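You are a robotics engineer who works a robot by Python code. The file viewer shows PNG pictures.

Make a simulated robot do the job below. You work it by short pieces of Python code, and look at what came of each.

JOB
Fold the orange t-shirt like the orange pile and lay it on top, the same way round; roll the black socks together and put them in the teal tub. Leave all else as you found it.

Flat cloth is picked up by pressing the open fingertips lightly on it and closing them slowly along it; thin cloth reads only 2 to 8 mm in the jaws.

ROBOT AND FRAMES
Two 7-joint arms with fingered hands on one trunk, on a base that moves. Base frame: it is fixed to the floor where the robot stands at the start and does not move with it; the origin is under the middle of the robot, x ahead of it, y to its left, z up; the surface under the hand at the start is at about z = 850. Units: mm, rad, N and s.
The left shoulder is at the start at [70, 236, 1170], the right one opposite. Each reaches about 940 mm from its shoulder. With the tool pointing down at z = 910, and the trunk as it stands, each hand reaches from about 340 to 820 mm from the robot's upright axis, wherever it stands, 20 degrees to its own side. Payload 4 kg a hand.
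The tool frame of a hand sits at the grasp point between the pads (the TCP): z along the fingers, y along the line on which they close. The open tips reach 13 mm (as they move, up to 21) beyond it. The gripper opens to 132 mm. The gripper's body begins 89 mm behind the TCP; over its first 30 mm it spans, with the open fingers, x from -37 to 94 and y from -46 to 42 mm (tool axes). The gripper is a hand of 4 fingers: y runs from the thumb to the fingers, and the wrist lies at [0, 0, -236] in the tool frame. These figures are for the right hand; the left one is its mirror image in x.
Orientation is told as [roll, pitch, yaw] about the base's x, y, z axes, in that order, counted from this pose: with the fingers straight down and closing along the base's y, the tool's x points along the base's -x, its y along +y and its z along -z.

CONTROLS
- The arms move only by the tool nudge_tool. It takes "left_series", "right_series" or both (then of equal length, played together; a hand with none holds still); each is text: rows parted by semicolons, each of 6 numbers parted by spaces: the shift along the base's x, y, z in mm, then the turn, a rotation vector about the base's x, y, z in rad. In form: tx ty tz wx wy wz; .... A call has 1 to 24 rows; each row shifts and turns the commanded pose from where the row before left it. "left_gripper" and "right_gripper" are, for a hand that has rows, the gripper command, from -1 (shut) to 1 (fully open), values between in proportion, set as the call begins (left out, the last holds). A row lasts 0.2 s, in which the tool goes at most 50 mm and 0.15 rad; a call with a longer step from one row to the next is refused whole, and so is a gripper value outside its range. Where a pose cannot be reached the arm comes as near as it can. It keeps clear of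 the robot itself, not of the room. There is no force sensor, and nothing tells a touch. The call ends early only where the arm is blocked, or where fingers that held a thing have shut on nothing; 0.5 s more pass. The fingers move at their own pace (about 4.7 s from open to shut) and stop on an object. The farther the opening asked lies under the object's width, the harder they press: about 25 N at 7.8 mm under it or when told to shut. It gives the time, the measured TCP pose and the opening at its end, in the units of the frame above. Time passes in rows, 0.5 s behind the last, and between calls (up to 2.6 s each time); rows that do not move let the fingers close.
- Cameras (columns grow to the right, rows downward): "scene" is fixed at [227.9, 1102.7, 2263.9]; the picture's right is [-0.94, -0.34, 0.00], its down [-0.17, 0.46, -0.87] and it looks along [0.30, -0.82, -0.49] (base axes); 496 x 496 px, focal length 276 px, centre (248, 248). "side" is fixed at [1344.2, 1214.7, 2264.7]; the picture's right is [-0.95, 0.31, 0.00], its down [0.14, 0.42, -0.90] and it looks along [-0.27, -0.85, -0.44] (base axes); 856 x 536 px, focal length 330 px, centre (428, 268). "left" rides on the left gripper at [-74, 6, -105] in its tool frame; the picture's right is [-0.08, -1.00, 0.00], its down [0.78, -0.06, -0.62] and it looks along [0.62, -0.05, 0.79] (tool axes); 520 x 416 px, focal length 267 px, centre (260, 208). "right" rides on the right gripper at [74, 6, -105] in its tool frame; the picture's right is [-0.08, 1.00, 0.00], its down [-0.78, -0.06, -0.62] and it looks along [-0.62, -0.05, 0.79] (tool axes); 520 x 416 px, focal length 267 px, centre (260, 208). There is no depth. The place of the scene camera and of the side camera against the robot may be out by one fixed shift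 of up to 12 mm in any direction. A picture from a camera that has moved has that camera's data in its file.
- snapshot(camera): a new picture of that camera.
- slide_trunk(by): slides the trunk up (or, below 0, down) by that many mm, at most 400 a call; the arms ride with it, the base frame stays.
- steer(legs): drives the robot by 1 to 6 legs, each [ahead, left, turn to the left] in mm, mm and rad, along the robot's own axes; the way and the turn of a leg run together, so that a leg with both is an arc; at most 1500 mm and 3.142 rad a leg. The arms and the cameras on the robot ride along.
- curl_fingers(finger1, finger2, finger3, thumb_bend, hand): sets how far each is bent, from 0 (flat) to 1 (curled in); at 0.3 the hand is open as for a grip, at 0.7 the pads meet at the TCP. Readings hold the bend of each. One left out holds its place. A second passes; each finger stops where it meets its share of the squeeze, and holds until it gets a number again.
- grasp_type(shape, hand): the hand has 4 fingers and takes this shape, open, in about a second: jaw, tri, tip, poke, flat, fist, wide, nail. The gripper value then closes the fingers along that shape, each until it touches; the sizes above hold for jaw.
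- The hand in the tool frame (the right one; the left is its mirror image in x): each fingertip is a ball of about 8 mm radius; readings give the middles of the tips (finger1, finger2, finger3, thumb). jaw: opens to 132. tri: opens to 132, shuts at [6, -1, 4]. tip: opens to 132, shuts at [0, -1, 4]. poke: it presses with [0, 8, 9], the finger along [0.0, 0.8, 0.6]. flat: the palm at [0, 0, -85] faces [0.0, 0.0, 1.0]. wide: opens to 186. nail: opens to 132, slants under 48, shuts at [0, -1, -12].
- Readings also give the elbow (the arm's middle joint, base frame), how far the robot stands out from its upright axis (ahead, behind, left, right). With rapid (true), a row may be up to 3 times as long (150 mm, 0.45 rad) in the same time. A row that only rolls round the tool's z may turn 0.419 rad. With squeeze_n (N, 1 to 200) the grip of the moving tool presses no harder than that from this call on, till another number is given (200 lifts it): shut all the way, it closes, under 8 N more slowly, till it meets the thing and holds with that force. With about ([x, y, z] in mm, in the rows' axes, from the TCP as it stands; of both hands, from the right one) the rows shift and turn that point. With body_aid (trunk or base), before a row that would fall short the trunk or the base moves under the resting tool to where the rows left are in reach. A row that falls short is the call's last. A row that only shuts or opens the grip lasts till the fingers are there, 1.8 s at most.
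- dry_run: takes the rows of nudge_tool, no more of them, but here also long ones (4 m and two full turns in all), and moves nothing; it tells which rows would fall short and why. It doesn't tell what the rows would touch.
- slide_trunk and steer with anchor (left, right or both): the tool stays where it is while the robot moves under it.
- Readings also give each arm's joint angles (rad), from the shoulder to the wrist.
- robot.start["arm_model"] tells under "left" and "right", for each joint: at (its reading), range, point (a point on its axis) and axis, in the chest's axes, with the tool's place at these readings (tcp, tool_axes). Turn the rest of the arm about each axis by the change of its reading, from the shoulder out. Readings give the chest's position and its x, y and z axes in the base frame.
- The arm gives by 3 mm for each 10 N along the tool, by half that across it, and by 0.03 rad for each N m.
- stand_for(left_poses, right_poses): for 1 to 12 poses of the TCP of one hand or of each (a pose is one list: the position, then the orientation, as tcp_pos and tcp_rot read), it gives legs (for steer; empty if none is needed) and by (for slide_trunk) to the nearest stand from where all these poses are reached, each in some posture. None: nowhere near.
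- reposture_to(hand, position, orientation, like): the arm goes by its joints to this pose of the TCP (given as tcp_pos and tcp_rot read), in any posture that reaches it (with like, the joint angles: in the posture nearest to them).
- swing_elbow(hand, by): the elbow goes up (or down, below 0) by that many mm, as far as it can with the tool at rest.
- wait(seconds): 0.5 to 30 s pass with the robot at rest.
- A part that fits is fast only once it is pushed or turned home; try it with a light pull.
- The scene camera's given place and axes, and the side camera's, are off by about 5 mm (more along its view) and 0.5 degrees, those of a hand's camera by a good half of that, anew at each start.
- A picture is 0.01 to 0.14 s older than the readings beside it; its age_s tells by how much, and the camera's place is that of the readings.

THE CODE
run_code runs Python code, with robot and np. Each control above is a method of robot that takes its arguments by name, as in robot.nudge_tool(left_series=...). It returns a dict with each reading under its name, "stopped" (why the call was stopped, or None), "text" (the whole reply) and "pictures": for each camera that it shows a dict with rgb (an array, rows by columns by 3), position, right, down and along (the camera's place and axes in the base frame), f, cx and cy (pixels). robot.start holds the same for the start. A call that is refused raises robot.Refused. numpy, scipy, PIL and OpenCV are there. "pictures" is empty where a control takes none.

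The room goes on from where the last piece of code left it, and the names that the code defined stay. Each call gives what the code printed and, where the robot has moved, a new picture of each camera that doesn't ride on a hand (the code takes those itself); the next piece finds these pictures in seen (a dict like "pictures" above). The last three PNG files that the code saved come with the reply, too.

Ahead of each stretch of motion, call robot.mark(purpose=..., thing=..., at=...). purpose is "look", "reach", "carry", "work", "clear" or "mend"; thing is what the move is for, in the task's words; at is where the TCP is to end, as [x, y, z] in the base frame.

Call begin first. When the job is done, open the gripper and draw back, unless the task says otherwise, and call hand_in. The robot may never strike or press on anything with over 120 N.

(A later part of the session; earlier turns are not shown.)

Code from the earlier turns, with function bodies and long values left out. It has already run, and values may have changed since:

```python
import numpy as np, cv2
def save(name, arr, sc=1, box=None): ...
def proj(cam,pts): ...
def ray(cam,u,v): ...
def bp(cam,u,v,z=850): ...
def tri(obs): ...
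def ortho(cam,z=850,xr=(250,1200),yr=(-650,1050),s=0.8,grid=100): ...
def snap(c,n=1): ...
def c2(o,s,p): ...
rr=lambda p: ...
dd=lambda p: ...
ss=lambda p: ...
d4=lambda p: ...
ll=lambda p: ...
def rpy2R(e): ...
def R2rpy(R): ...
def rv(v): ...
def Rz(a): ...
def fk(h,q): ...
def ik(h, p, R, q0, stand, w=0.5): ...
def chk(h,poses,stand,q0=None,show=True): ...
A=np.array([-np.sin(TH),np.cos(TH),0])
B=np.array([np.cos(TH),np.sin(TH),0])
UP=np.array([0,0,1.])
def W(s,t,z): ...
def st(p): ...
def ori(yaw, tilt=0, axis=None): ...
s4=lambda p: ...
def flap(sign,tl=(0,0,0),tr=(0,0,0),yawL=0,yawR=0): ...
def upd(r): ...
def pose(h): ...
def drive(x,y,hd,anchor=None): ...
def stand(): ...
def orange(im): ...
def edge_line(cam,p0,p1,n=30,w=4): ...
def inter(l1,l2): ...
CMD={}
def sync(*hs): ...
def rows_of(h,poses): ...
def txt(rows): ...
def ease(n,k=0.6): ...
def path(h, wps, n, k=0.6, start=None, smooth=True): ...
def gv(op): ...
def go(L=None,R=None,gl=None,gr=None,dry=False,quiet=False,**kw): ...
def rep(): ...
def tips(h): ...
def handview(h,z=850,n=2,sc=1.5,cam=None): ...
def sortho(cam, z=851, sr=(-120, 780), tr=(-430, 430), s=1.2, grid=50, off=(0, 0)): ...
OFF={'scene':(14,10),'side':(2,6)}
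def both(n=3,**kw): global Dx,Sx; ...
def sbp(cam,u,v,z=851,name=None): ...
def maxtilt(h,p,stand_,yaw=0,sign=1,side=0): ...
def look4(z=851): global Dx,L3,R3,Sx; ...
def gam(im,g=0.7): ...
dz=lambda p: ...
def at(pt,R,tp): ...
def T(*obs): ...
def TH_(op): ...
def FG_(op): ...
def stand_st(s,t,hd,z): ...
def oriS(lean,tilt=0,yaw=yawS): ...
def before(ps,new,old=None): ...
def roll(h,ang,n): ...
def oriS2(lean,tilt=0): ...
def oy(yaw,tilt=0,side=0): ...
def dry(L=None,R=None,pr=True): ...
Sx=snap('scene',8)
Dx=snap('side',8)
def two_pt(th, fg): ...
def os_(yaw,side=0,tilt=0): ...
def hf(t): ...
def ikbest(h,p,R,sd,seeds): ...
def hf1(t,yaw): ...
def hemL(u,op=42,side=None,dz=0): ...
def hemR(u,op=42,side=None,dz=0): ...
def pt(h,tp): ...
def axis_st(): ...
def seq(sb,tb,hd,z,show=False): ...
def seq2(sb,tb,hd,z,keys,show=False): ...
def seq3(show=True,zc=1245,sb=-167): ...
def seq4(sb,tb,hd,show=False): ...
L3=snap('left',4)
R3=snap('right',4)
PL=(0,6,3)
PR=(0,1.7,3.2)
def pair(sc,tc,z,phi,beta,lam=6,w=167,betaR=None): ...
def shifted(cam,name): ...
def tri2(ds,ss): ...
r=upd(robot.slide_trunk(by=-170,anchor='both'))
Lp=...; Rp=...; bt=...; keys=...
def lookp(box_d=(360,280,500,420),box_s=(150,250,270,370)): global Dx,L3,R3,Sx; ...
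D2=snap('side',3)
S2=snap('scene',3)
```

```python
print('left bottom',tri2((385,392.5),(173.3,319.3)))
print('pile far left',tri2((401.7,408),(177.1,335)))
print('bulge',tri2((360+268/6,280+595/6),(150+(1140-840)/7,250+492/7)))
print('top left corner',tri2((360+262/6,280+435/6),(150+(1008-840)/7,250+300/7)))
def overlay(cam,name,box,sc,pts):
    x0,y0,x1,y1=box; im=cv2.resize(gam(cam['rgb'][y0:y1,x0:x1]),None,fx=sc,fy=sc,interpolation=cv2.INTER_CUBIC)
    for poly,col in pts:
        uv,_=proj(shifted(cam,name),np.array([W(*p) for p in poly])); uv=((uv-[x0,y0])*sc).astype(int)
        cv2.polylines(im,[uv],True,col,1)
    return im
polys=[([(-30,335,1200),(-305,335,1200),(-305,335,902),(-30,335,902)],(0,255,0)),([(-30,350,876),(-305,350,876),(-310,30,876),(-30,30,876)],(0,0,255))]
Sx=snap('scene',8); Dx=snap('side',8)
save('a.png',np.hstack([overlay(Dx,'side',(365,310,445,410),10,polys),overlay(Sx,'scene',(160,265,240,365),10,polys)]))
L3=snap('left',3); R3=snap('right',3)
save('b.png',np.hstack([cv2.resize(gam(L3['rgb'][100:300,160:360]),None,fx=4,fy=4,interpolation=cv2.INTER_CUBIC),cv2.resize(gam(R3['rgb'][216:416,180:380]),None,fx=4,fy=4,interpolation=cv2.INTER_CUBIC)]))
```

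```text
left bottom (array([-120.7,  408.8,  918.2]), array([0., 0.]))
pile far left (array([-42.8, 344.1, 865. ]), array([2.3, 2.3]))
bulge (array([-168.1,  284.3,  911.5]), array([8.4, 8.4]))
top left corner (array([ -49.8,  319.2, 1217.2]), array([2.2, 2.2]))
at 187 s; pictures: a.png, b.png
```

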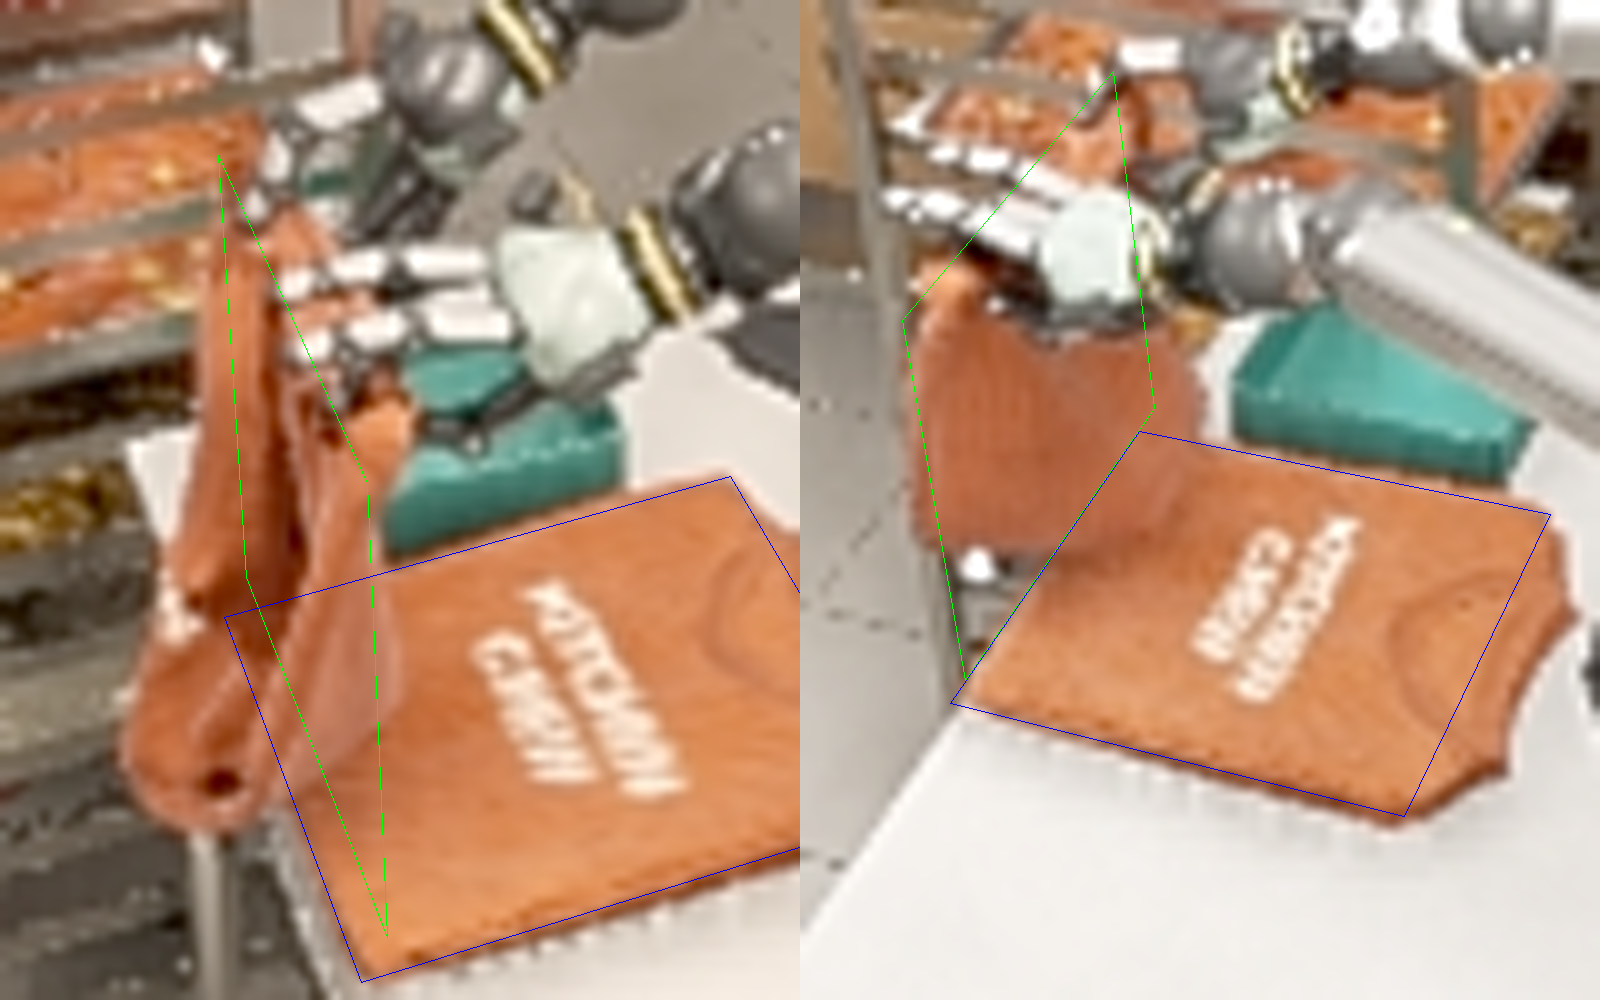

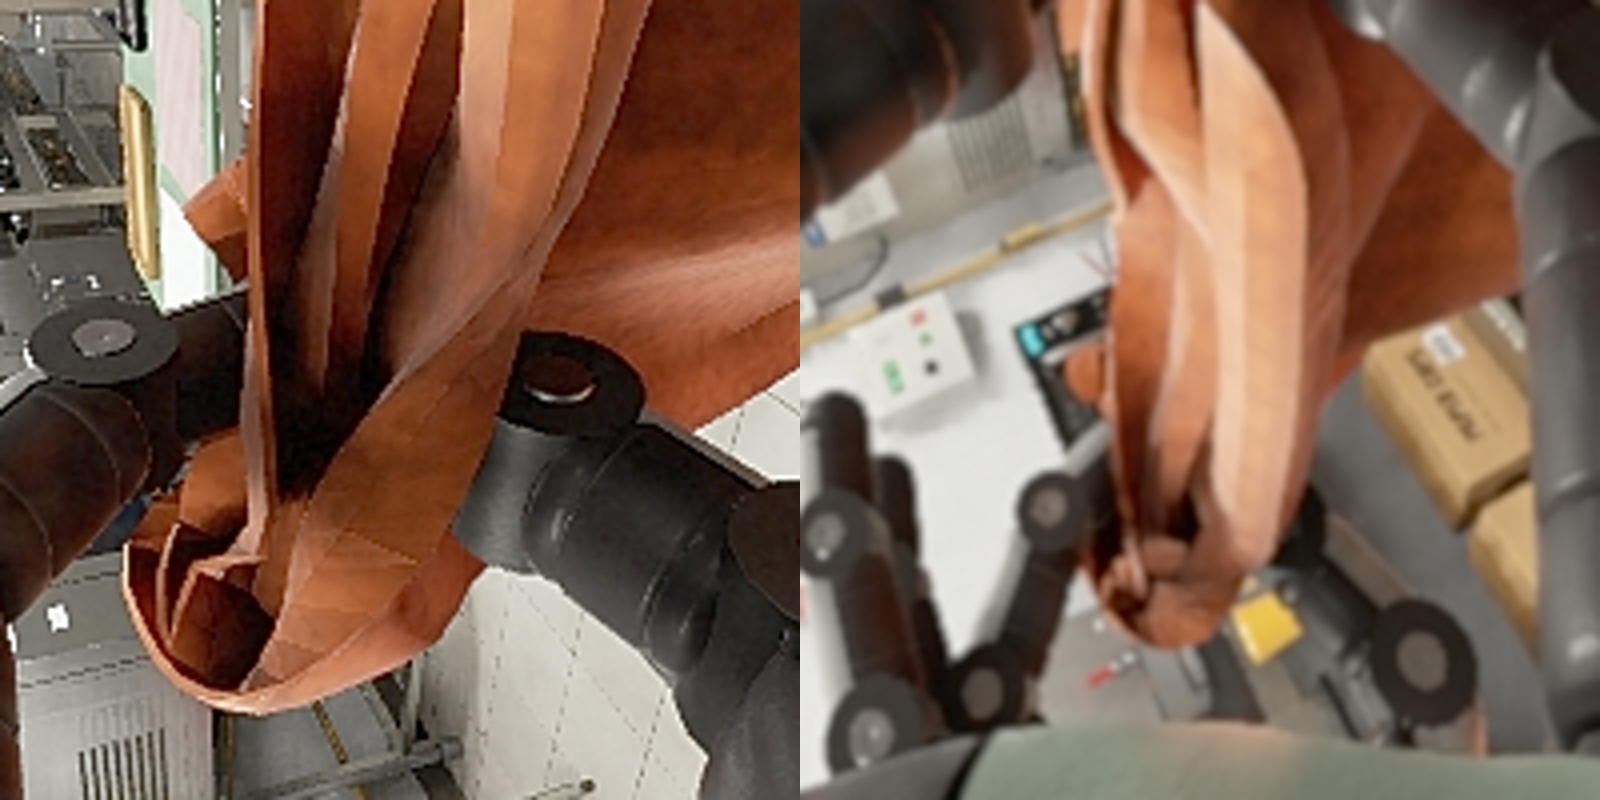

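```python
robot.mark(purpose='mend',thing='folded orange t-shirt (lower end curled; lift clear and check)',at=[float(v) for v in W(-40,200,1270)])
keys=[(-165,305,1245,90,66),(-150,250,1272,90,62),(-120,190,1276,90,58)]
Lp=path('left',[pair(*k)[0] for k in keys],10,k=0.9); Rp=path('right',[pair(*k)[1] for k in keys],10,k=0.9)
if dry(Lp,Rp):
    go(Lp,Rp); print(pt('left',PL),pt('right',PR)); lookp((370,280,510,420),(150,240,270,360))
```

```text
['every row is in reach']
left [ 943.2   17.3 1272.3] st [-35.  183.5] err [-0.8  1.1 -0.2] rot err 0.004 open 7.5 bend [0.27, 0.65, 0.27, 0.7] tips [[-22.9, 77.6, 4.0], [0.0, 18.2, 4.4], [23.2, 78.2, 2.8], [-0.5, -3.4, 2.6]] q [2.044, 0.469, -1.712, 1.278, -0.97, -0.265, 2.299]
right [ 957.  -150.4 1278. ] st [-203.2  187.9] err [-0.3  0.6 -1.1] rot err 0.008 open 8.8 bend [0.27, 0.68, 0.27, 0.68] tips [[23.7, 78.0, 3.2], [0.3, 11.7, 4.7], [-22.5, 77.1, 4.7], [-0.6, -9.8, 2.0]] q [2.175, 0.157, -1.979, 1.131, -0.892, -0.131, -0.578]
t 190.1 chest z 1240.7
[ -35.3  189.2 1275.8] [-202.9  189.8 1274.9]
at 190 s; pictures: scene, side, a.png, b.png
```

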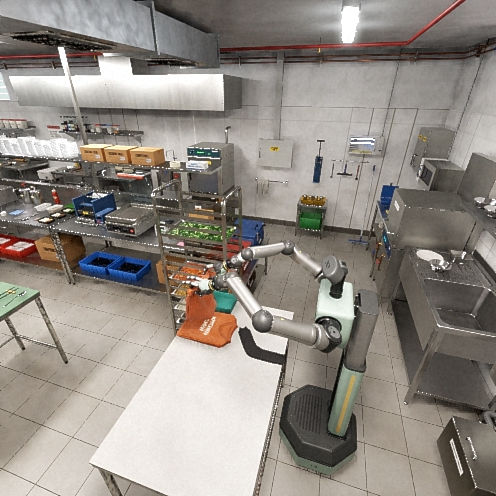

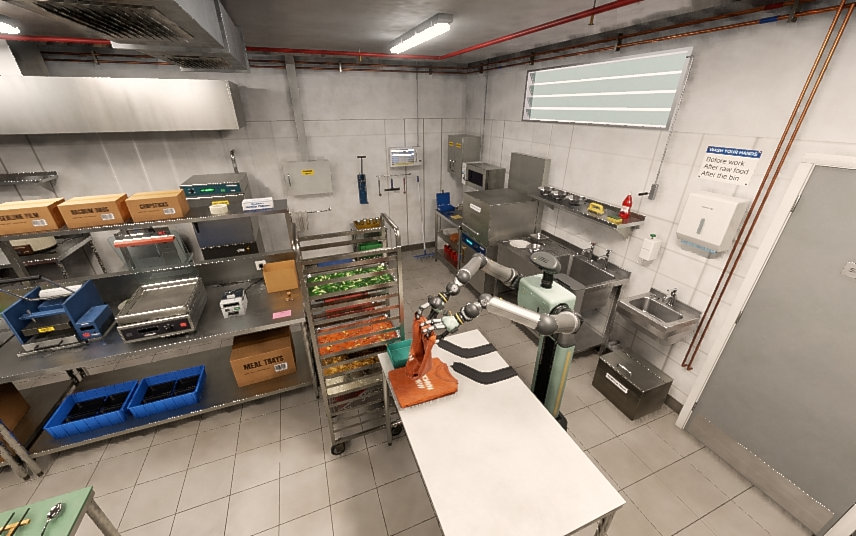

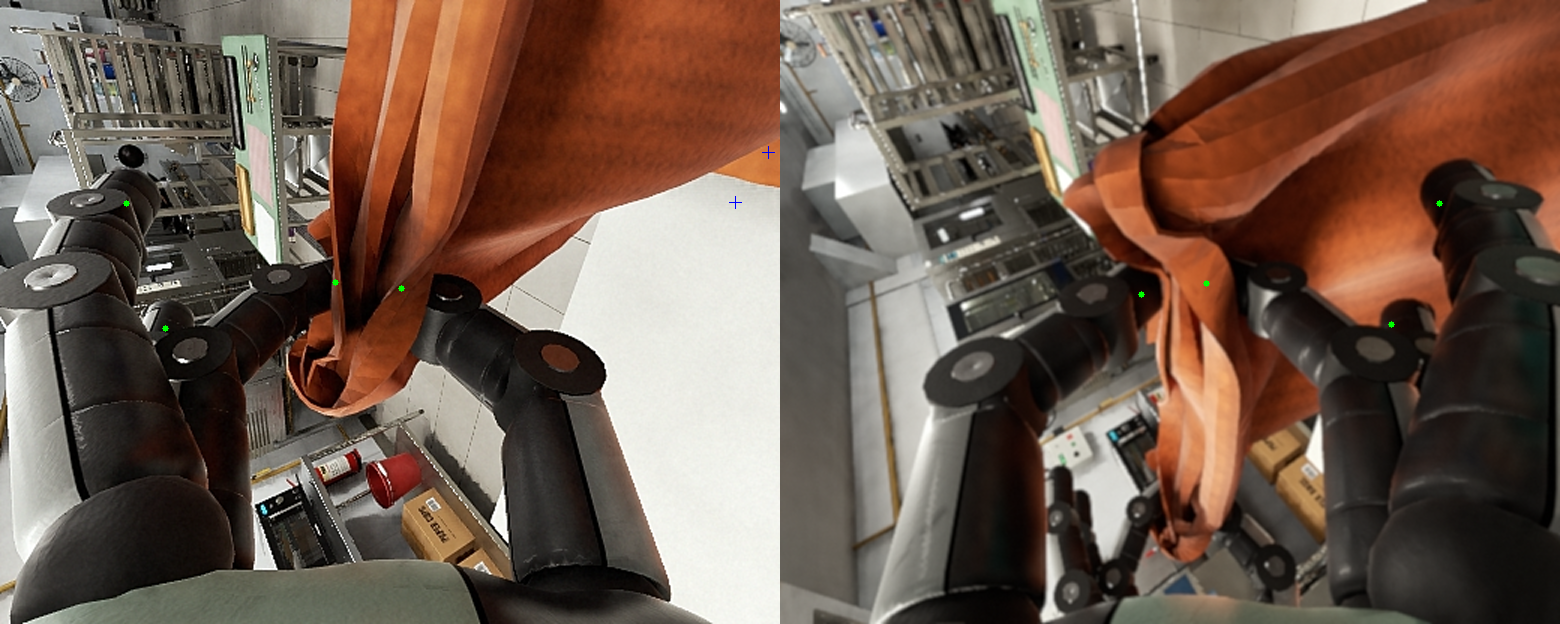

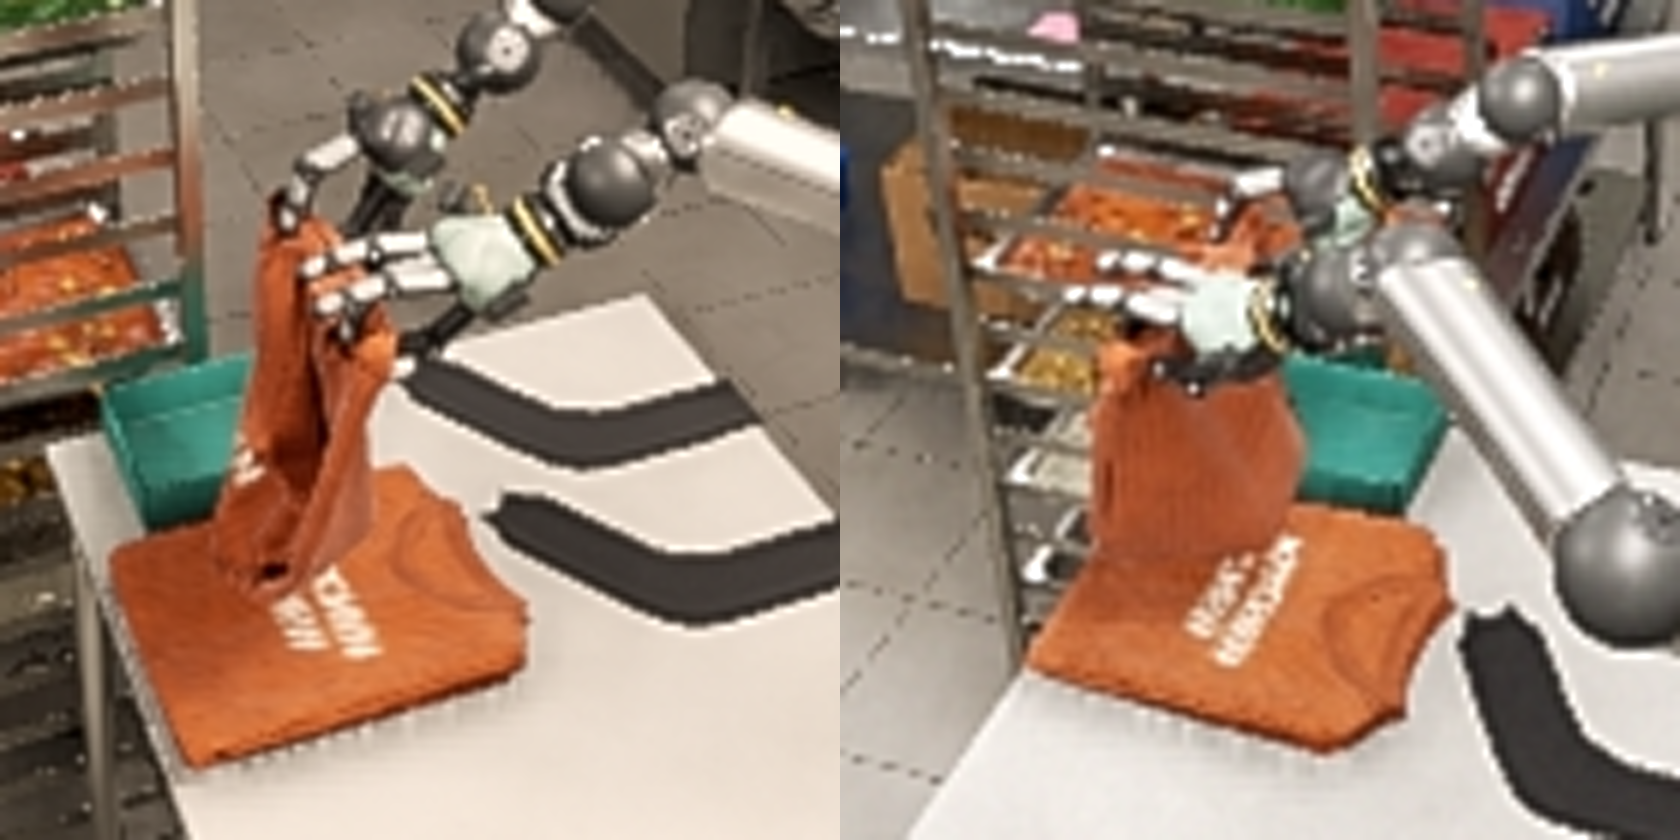

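```python
robot.mark(purpose='mend',thing='orange t-shirt (left shoulder slipped; back to the free table)',at=[float(v) for v in W(330,-250,875)])
sd=stand_st(200,-790,0,1240)
r=drive(*sd[:3]); print(r['stopped']); sync(); print(pt('left',PL),pt('right',PR),axis_st())
lookp((420,320,560,460),(170,290,290,410))
```

```text
None
[ 340.8   46.7 1275.7] [ 173.2   46.9 1275. ] [ 203.9 -791.    -0.3]
at 194 s; pictures: scene, side, a.png, b.png
```

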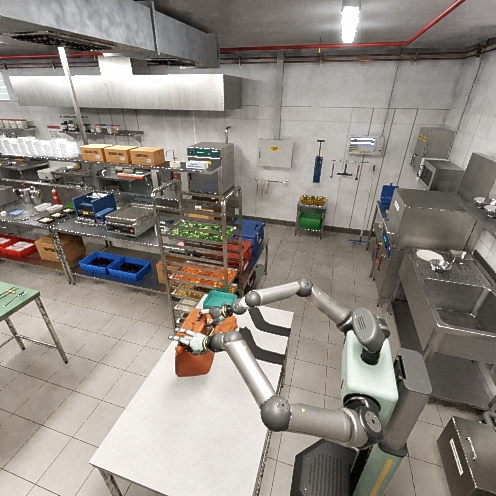

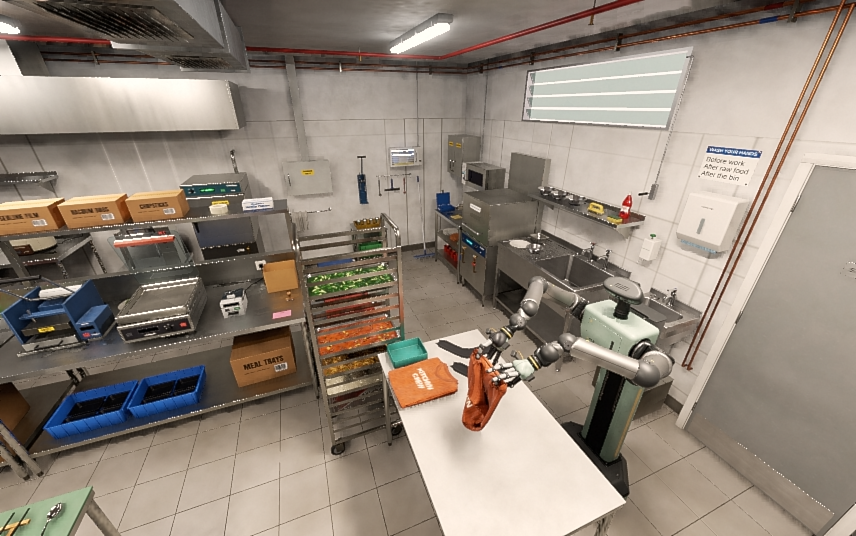

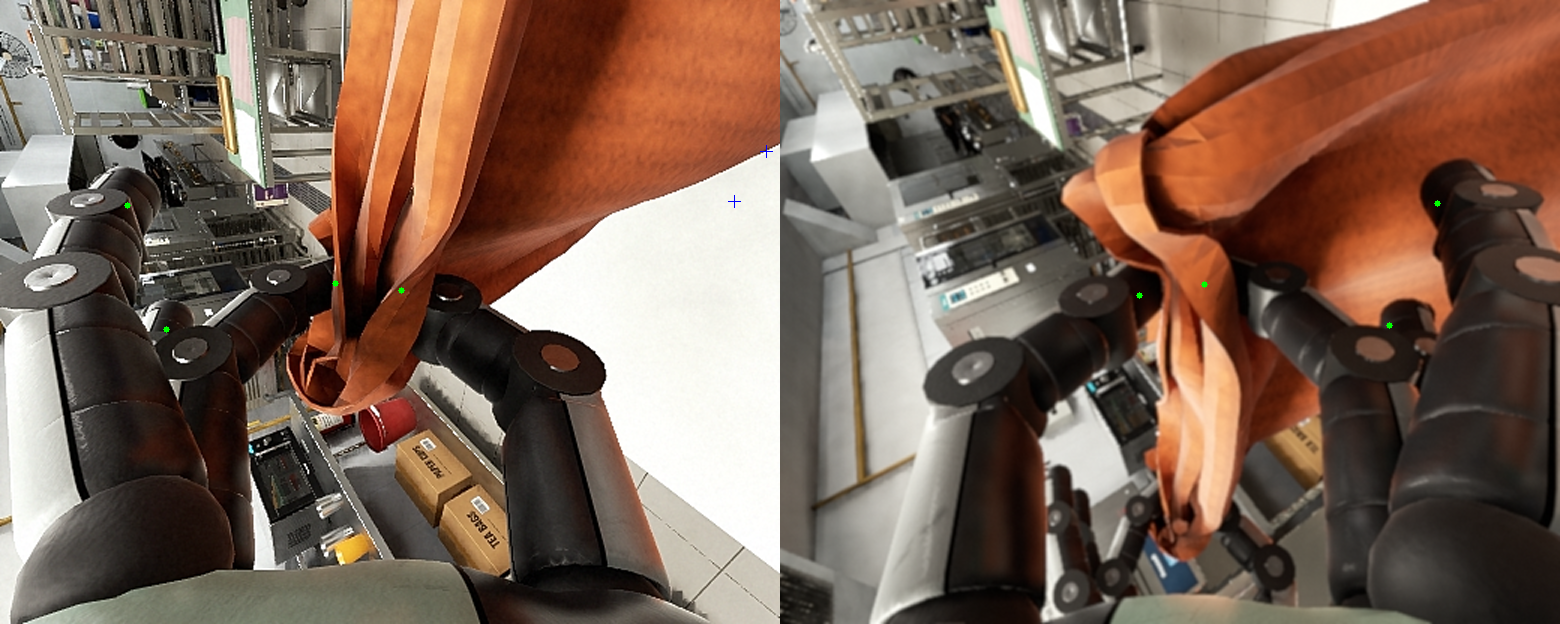

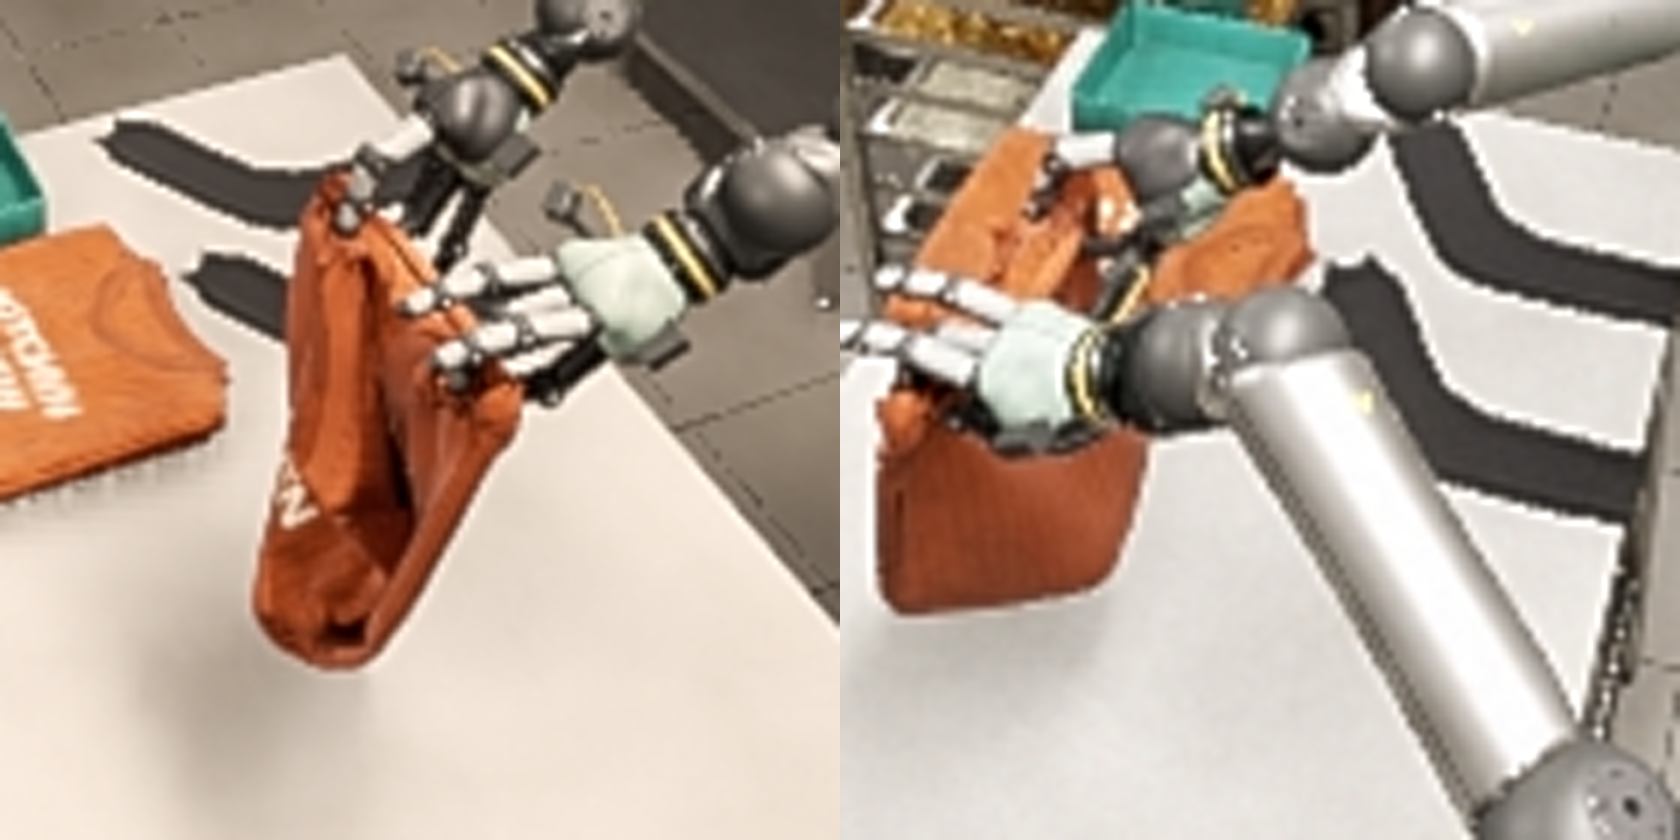

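```python
Dx=snap('side',12); Sx=snap('scene',12)
d=cv2.resize(gam(Dx['rgb'][340:440,450:525]),None,fx=11,fy=11,interpolation=cv2.INTER_LANCZOS4)
s_=cv2.resize(gam(Sx['rgb'][300:390,165:230]),None,fx=12,fy=12,interpolation=cv2.INTER_LANCZOS4)
d=d[:1080]; save('a.png',np.hstack([d,s_]))
print('left bottom',tri2((420+340/6,320+665/6),(170+(900-840)/7,290+612/7)))
```

```text
left bottom (array([ 316.3,  111.2, 1011.4]), array([3.6, 3.6]))
at 196 s; pictures: a.png
```

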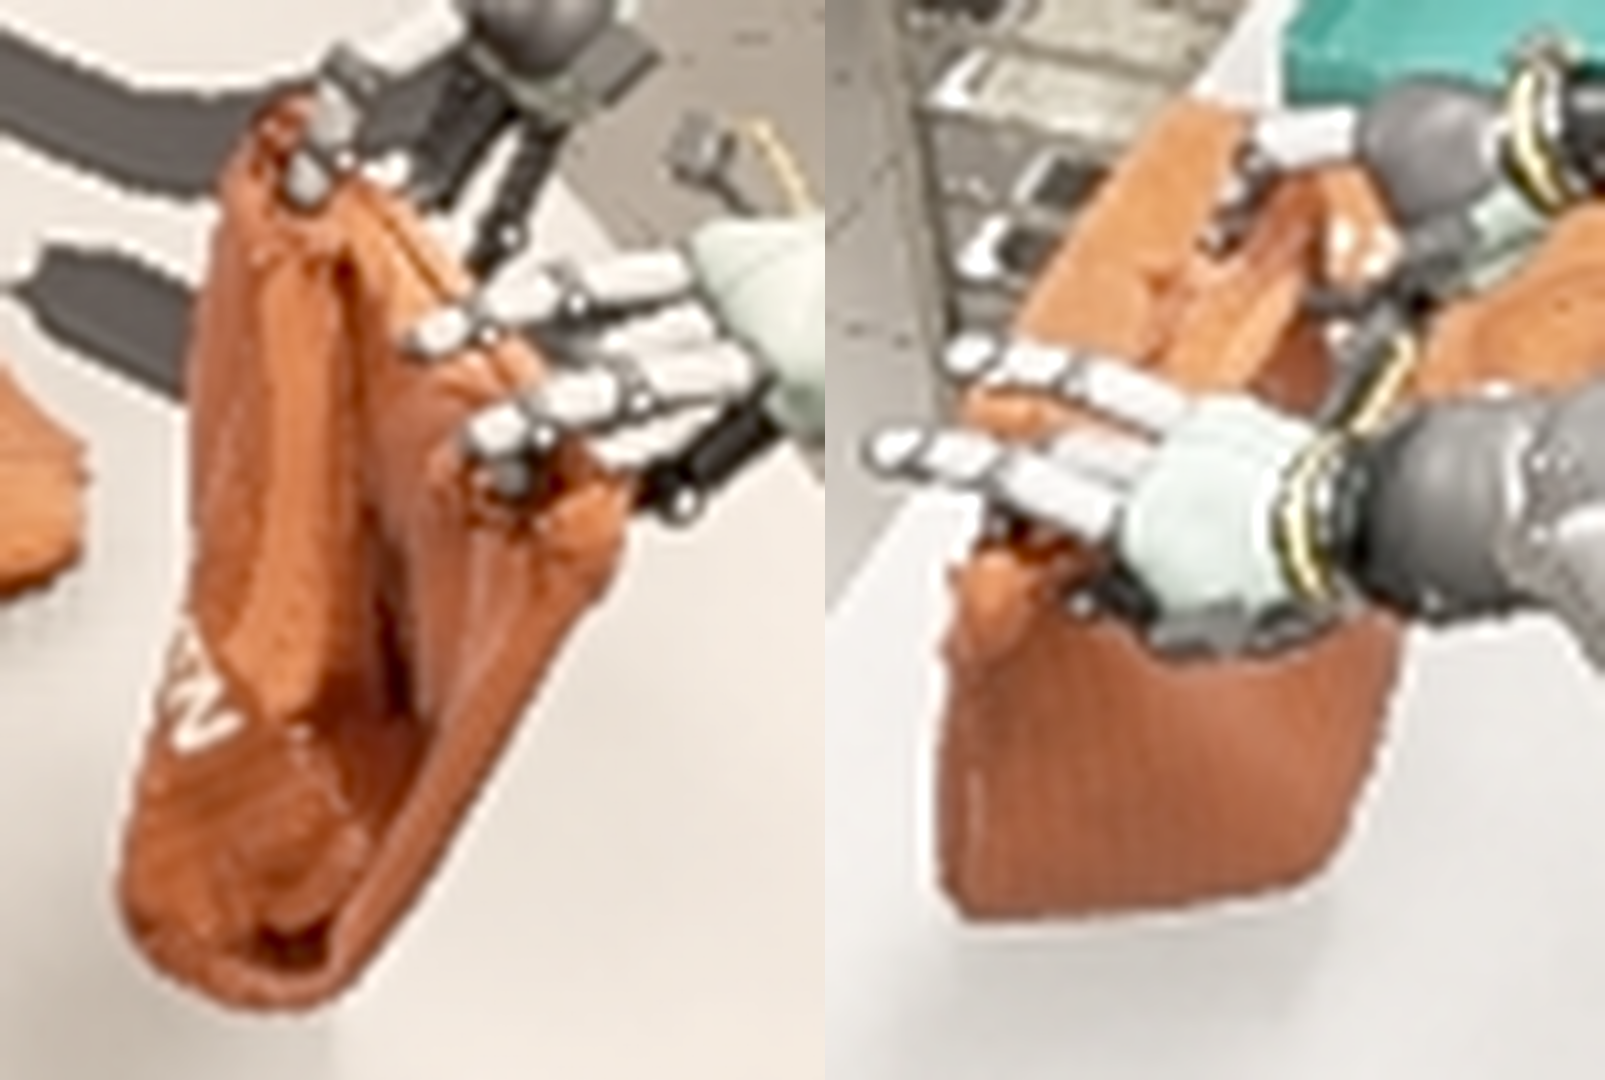

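```python
keys=[(255,35,1195,90,52),(252,-10,1112,90,44),(250,-100,1022,90,34),(250,-195,940,90,22),(250,-275,882,90,12)]
Lp=path('left',[pair(*k)[0] for k in keys],20,k=0.6); Rp=path('right',[pair(*k)[1] for k in keys],20,k=0.6)
for i,h in enumerate(('left','right')): chk(h,[pair(*k)[i] for k in keys],stand())
dry(Lp,Rp)
```

```text
left [ 768.  382. 1192.] err 0.0 0.000 1.95 0.48 -1.74 1.31 -0.97 -0.27 2.33
left [ 723.  376. 1110.] err 0.0 0.000 1.88 0.52 -1.76 1.46 -1.02 -0.28 2.44
left [ 633.  369. 1021.] err 0.0 0.000 1.81 0.60 -1.78 1.71 -1.11 -0.29 2.62
left [538. 364. 941.] err 0.0 0.000 1.73 0.65 -1.82 1.89 -1.16 -0.25 2.77
left [458. 360. 884.] err 0.0 0.000 1.65 0.66 -1.85 2.00 -1.18 -0.21 2.87
right [ 782.  215. 1198.] err 0.0 0.000 2.08 0.16 -2.00 1.16 -0.88 -0.12 -0.56
right [ 738.  209. 1115.] err 0.0 0.000 2.02 0.22 -2.00 1.32 -0.92 -0.13 -0.47
right [ 649.  202. 1026.] err 0.0 0.000 1.96 0.29 -2.00 1.59 -0.98 -0.17 -0.30
right [554. 197. 944.] err 0.0 0.000 1.88 0.32 -2.01 1.77 -1.02 -0.14 -0.17
right [475. 193. 885.] err 0.0 0.000 1.80 0.33 -2.03 1.88 -1.03 -0.10 -0.07
['every row is in reach']
at 196 s; pictures: scene, side
```

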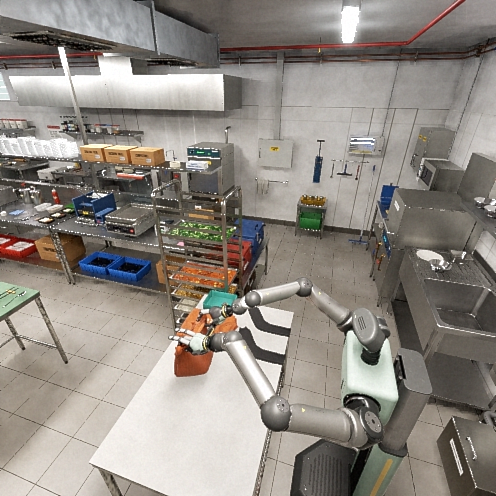

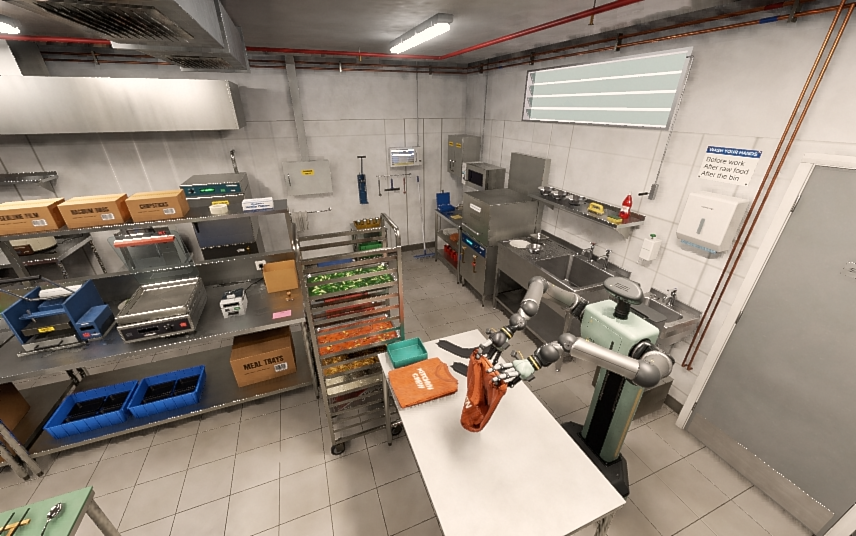

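```python
go(Lp,Rp); print(pt('left',PL),pt('right',PR))
def look5(z=860,sr=(0,520),tr=(-420,200),s=1.5):
    global L3,R3,Sx,Dx
    L3,a=handview('left'); R3,b=handview('right')
    Sx=snap('scene',6); Dx=snap('side',6)
    save('a.png',np.hstack([a,b]))
    save('b.png',np.hstack([sortho(Sx,z=z,off=OFF['scene'],s=s,sr=sr,tr=tr),sortho(Dx,z=z,off=OFF['side'],s=s,sr=sr,tr=tr)]))
look5()
```

```text
left [459.  358.5 883.9] st [ 332.7 -280.9] err [ 0.7 -1.1  0.2] rot err 0.005 open 6.5 bend [0.27, 0.66, 0.27, 0.7] tips [[-22.9, 77.6, 4.0], [0.6, 16.5, 3.9], [23.2, 78.2, 2.8], [-0.1, -3.0, 2.8]] q [1.627, 0.665, -1.819, 2.005, -1.201, -0.229, 2.876]
right [474.7 191.7 885.8] st [ 165.3 -274.5] err [-0.5 -0.9  0.3] rot err 0.004 open 7.5 bend [0.27, 0.66, 0.27, 0.69] tips [[23.7, 78.0, 3.2], [-0.3, 14.1, 7.0], [-22.5, 77.1, 4.7], [-0.2, -7.7, 0.6]] q [1.784, 0.351, -2.009, 1.895, -1.045, -0.131, -0.07]
t 200.9 chest z 1244.9
[ 332.4 -274.4  882.2] [ 165.6 -275.5  882.3]
at 201 s; pictures: scene, side, a.png, b.png
```

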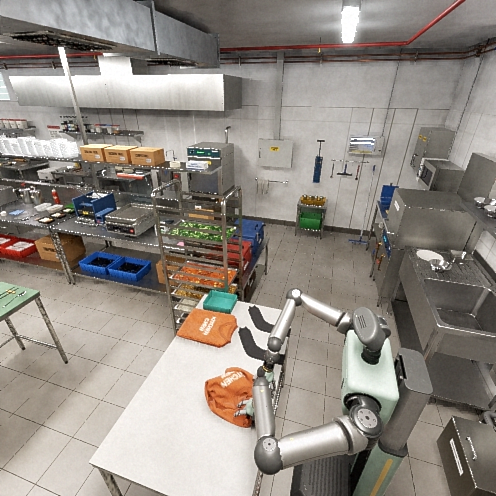

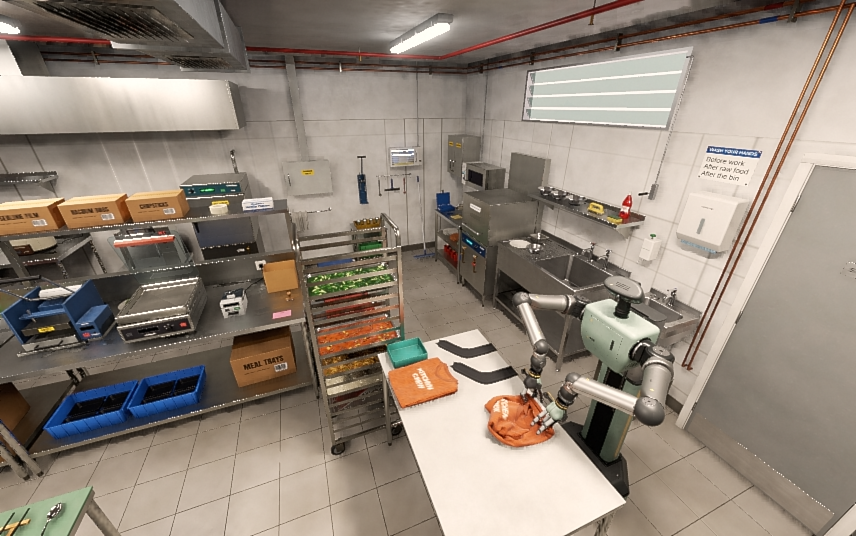

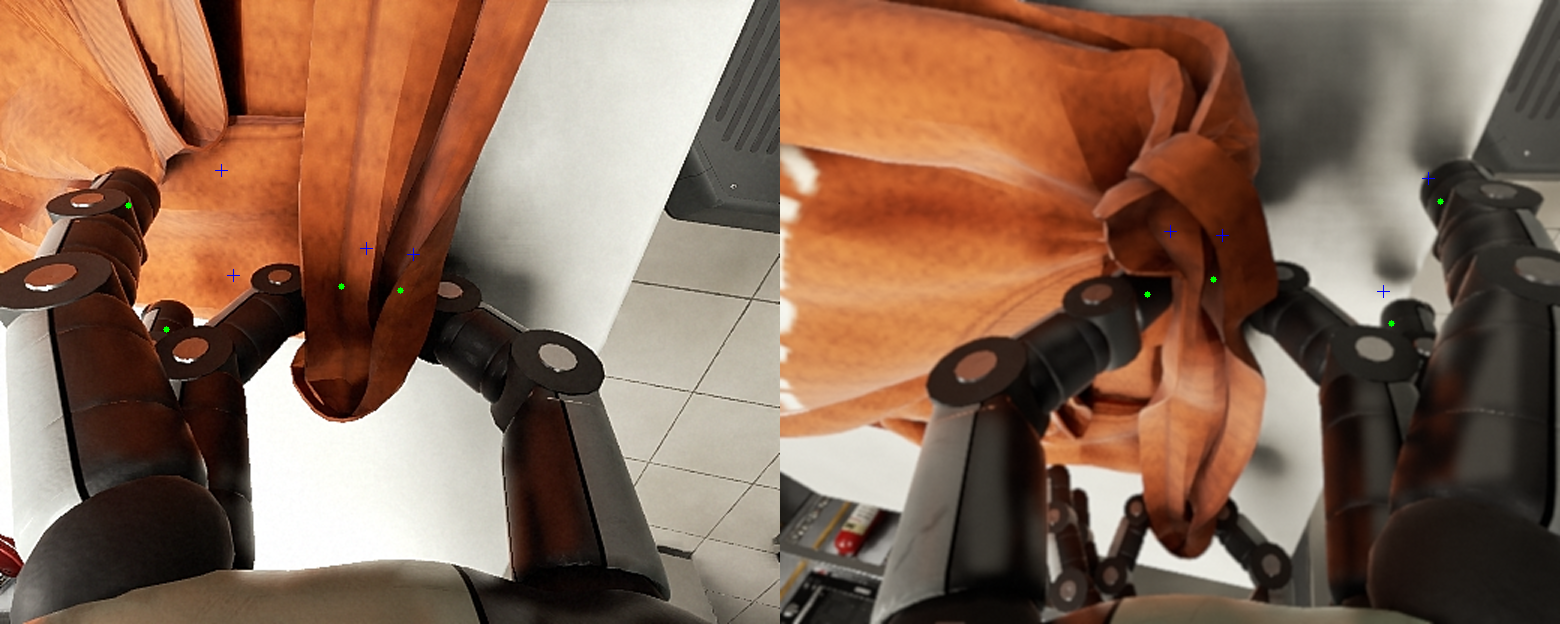

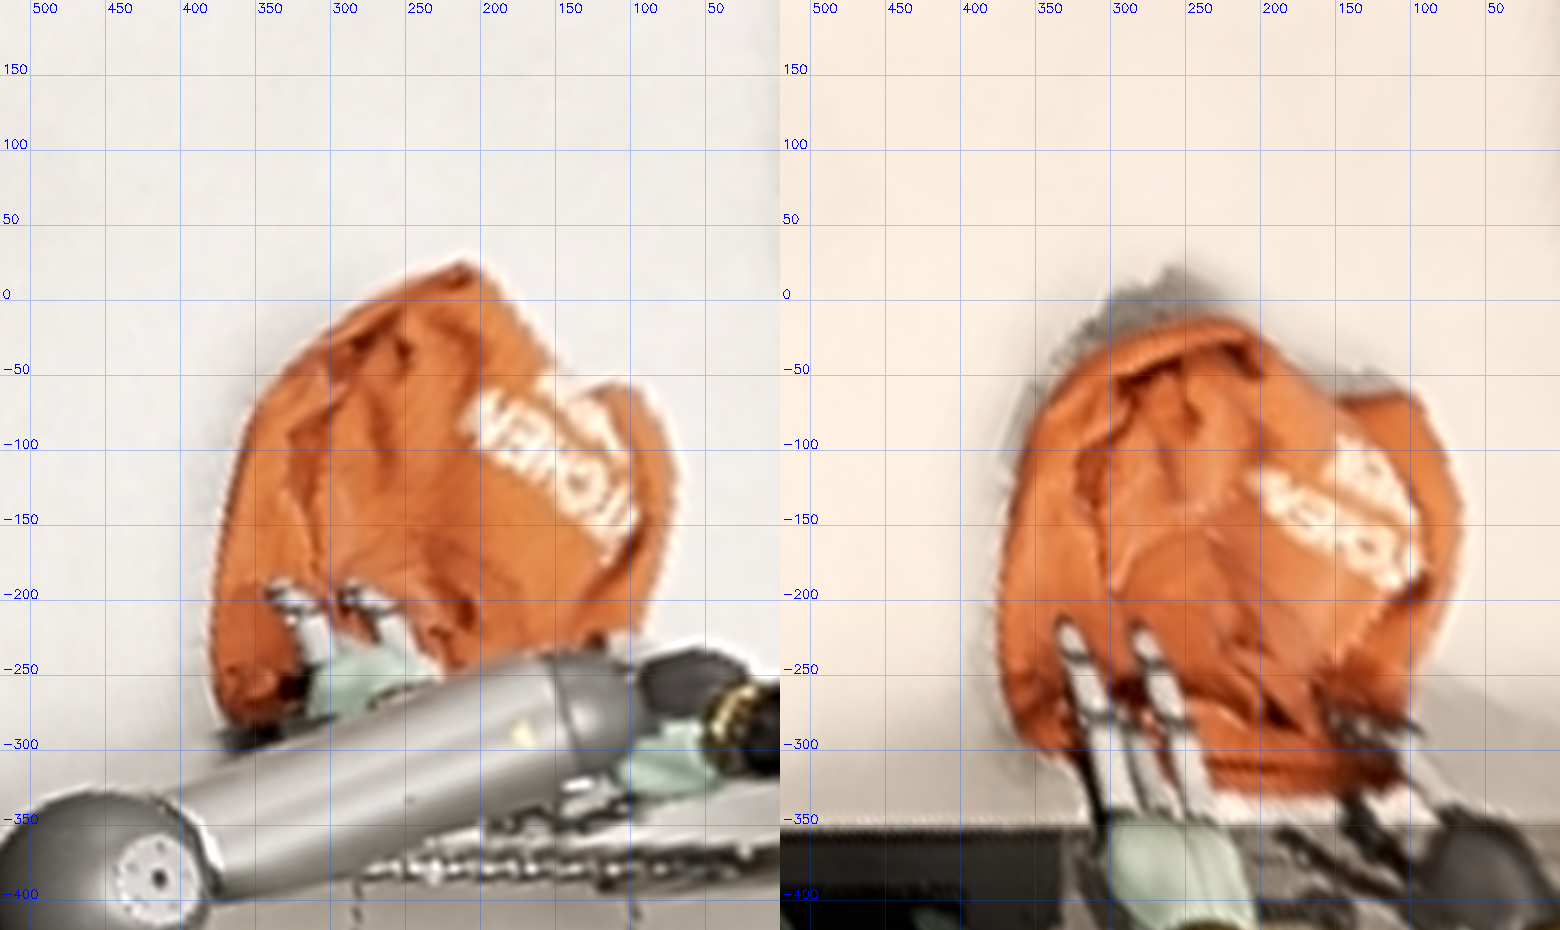

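```python
L5=L3
pl,Rl=CMD['left']
robot.mark(purpose='mend',thing='orange t-shirt (left shoulder)',at=[float(v) for v in W(300,-200,880)])
def oL(yaw,tilt=0,side=0): return oy(yaw,tilt,side)
Lp=path('left',[(pl-14*B-3*UP,Rl)],4,k=0.2)
Lp+=path('left',[(pl-16*B+45*UP+3*A,oy(-92,-11,6)),(W(345,-235,985),oy(-100,-10,6))],7,start=Lp[-1])
if dry(Lp,None):
    go(Lp,None,36); look5(z=875)
    save('c.png',sortho(L3,z=875,sr=(100,440),tr=(-360,40),s=2.6,grid=20))
```

```text
['every row is in reach']
left [504.7 372.6 984.8] st [ 344.2 -234.5] err [ 0.6 -0.7 -0.2] rot err 0.003 open 35.9 bend [0.02, 0.59, 0.03, 0.59] tips [[-23.1, 101.4, -12.3], [-0.4, 26.6, 5.2], [23.1, 100.5, -8.5], [-0.3, -28.0, 4.1]] q [1.908, 0.628, -1.876, 1.874, -1.232, 0.094, 2.642]
right [474.6 191.8 885.7] st [ 165.4 -274.6] err [-0.6 -0.8  0.2] rot err 0.004 open 7.5 bend [0.27, 0.66, 0.27, 0.69] tips [[23.7, 78.0, 3.2], [-0.3, 14.1, 7.0], [-22.5, 77.1, 4.7], [-0.2, -7.7, 0.6]] q [1.782, 0.349, -2.011, 1.895, -1.044, -0.133, -0.07]
t 204.1 chest z 1245.9
at 204 s; pictures: scene, side, a.png, b.png, c.png
```

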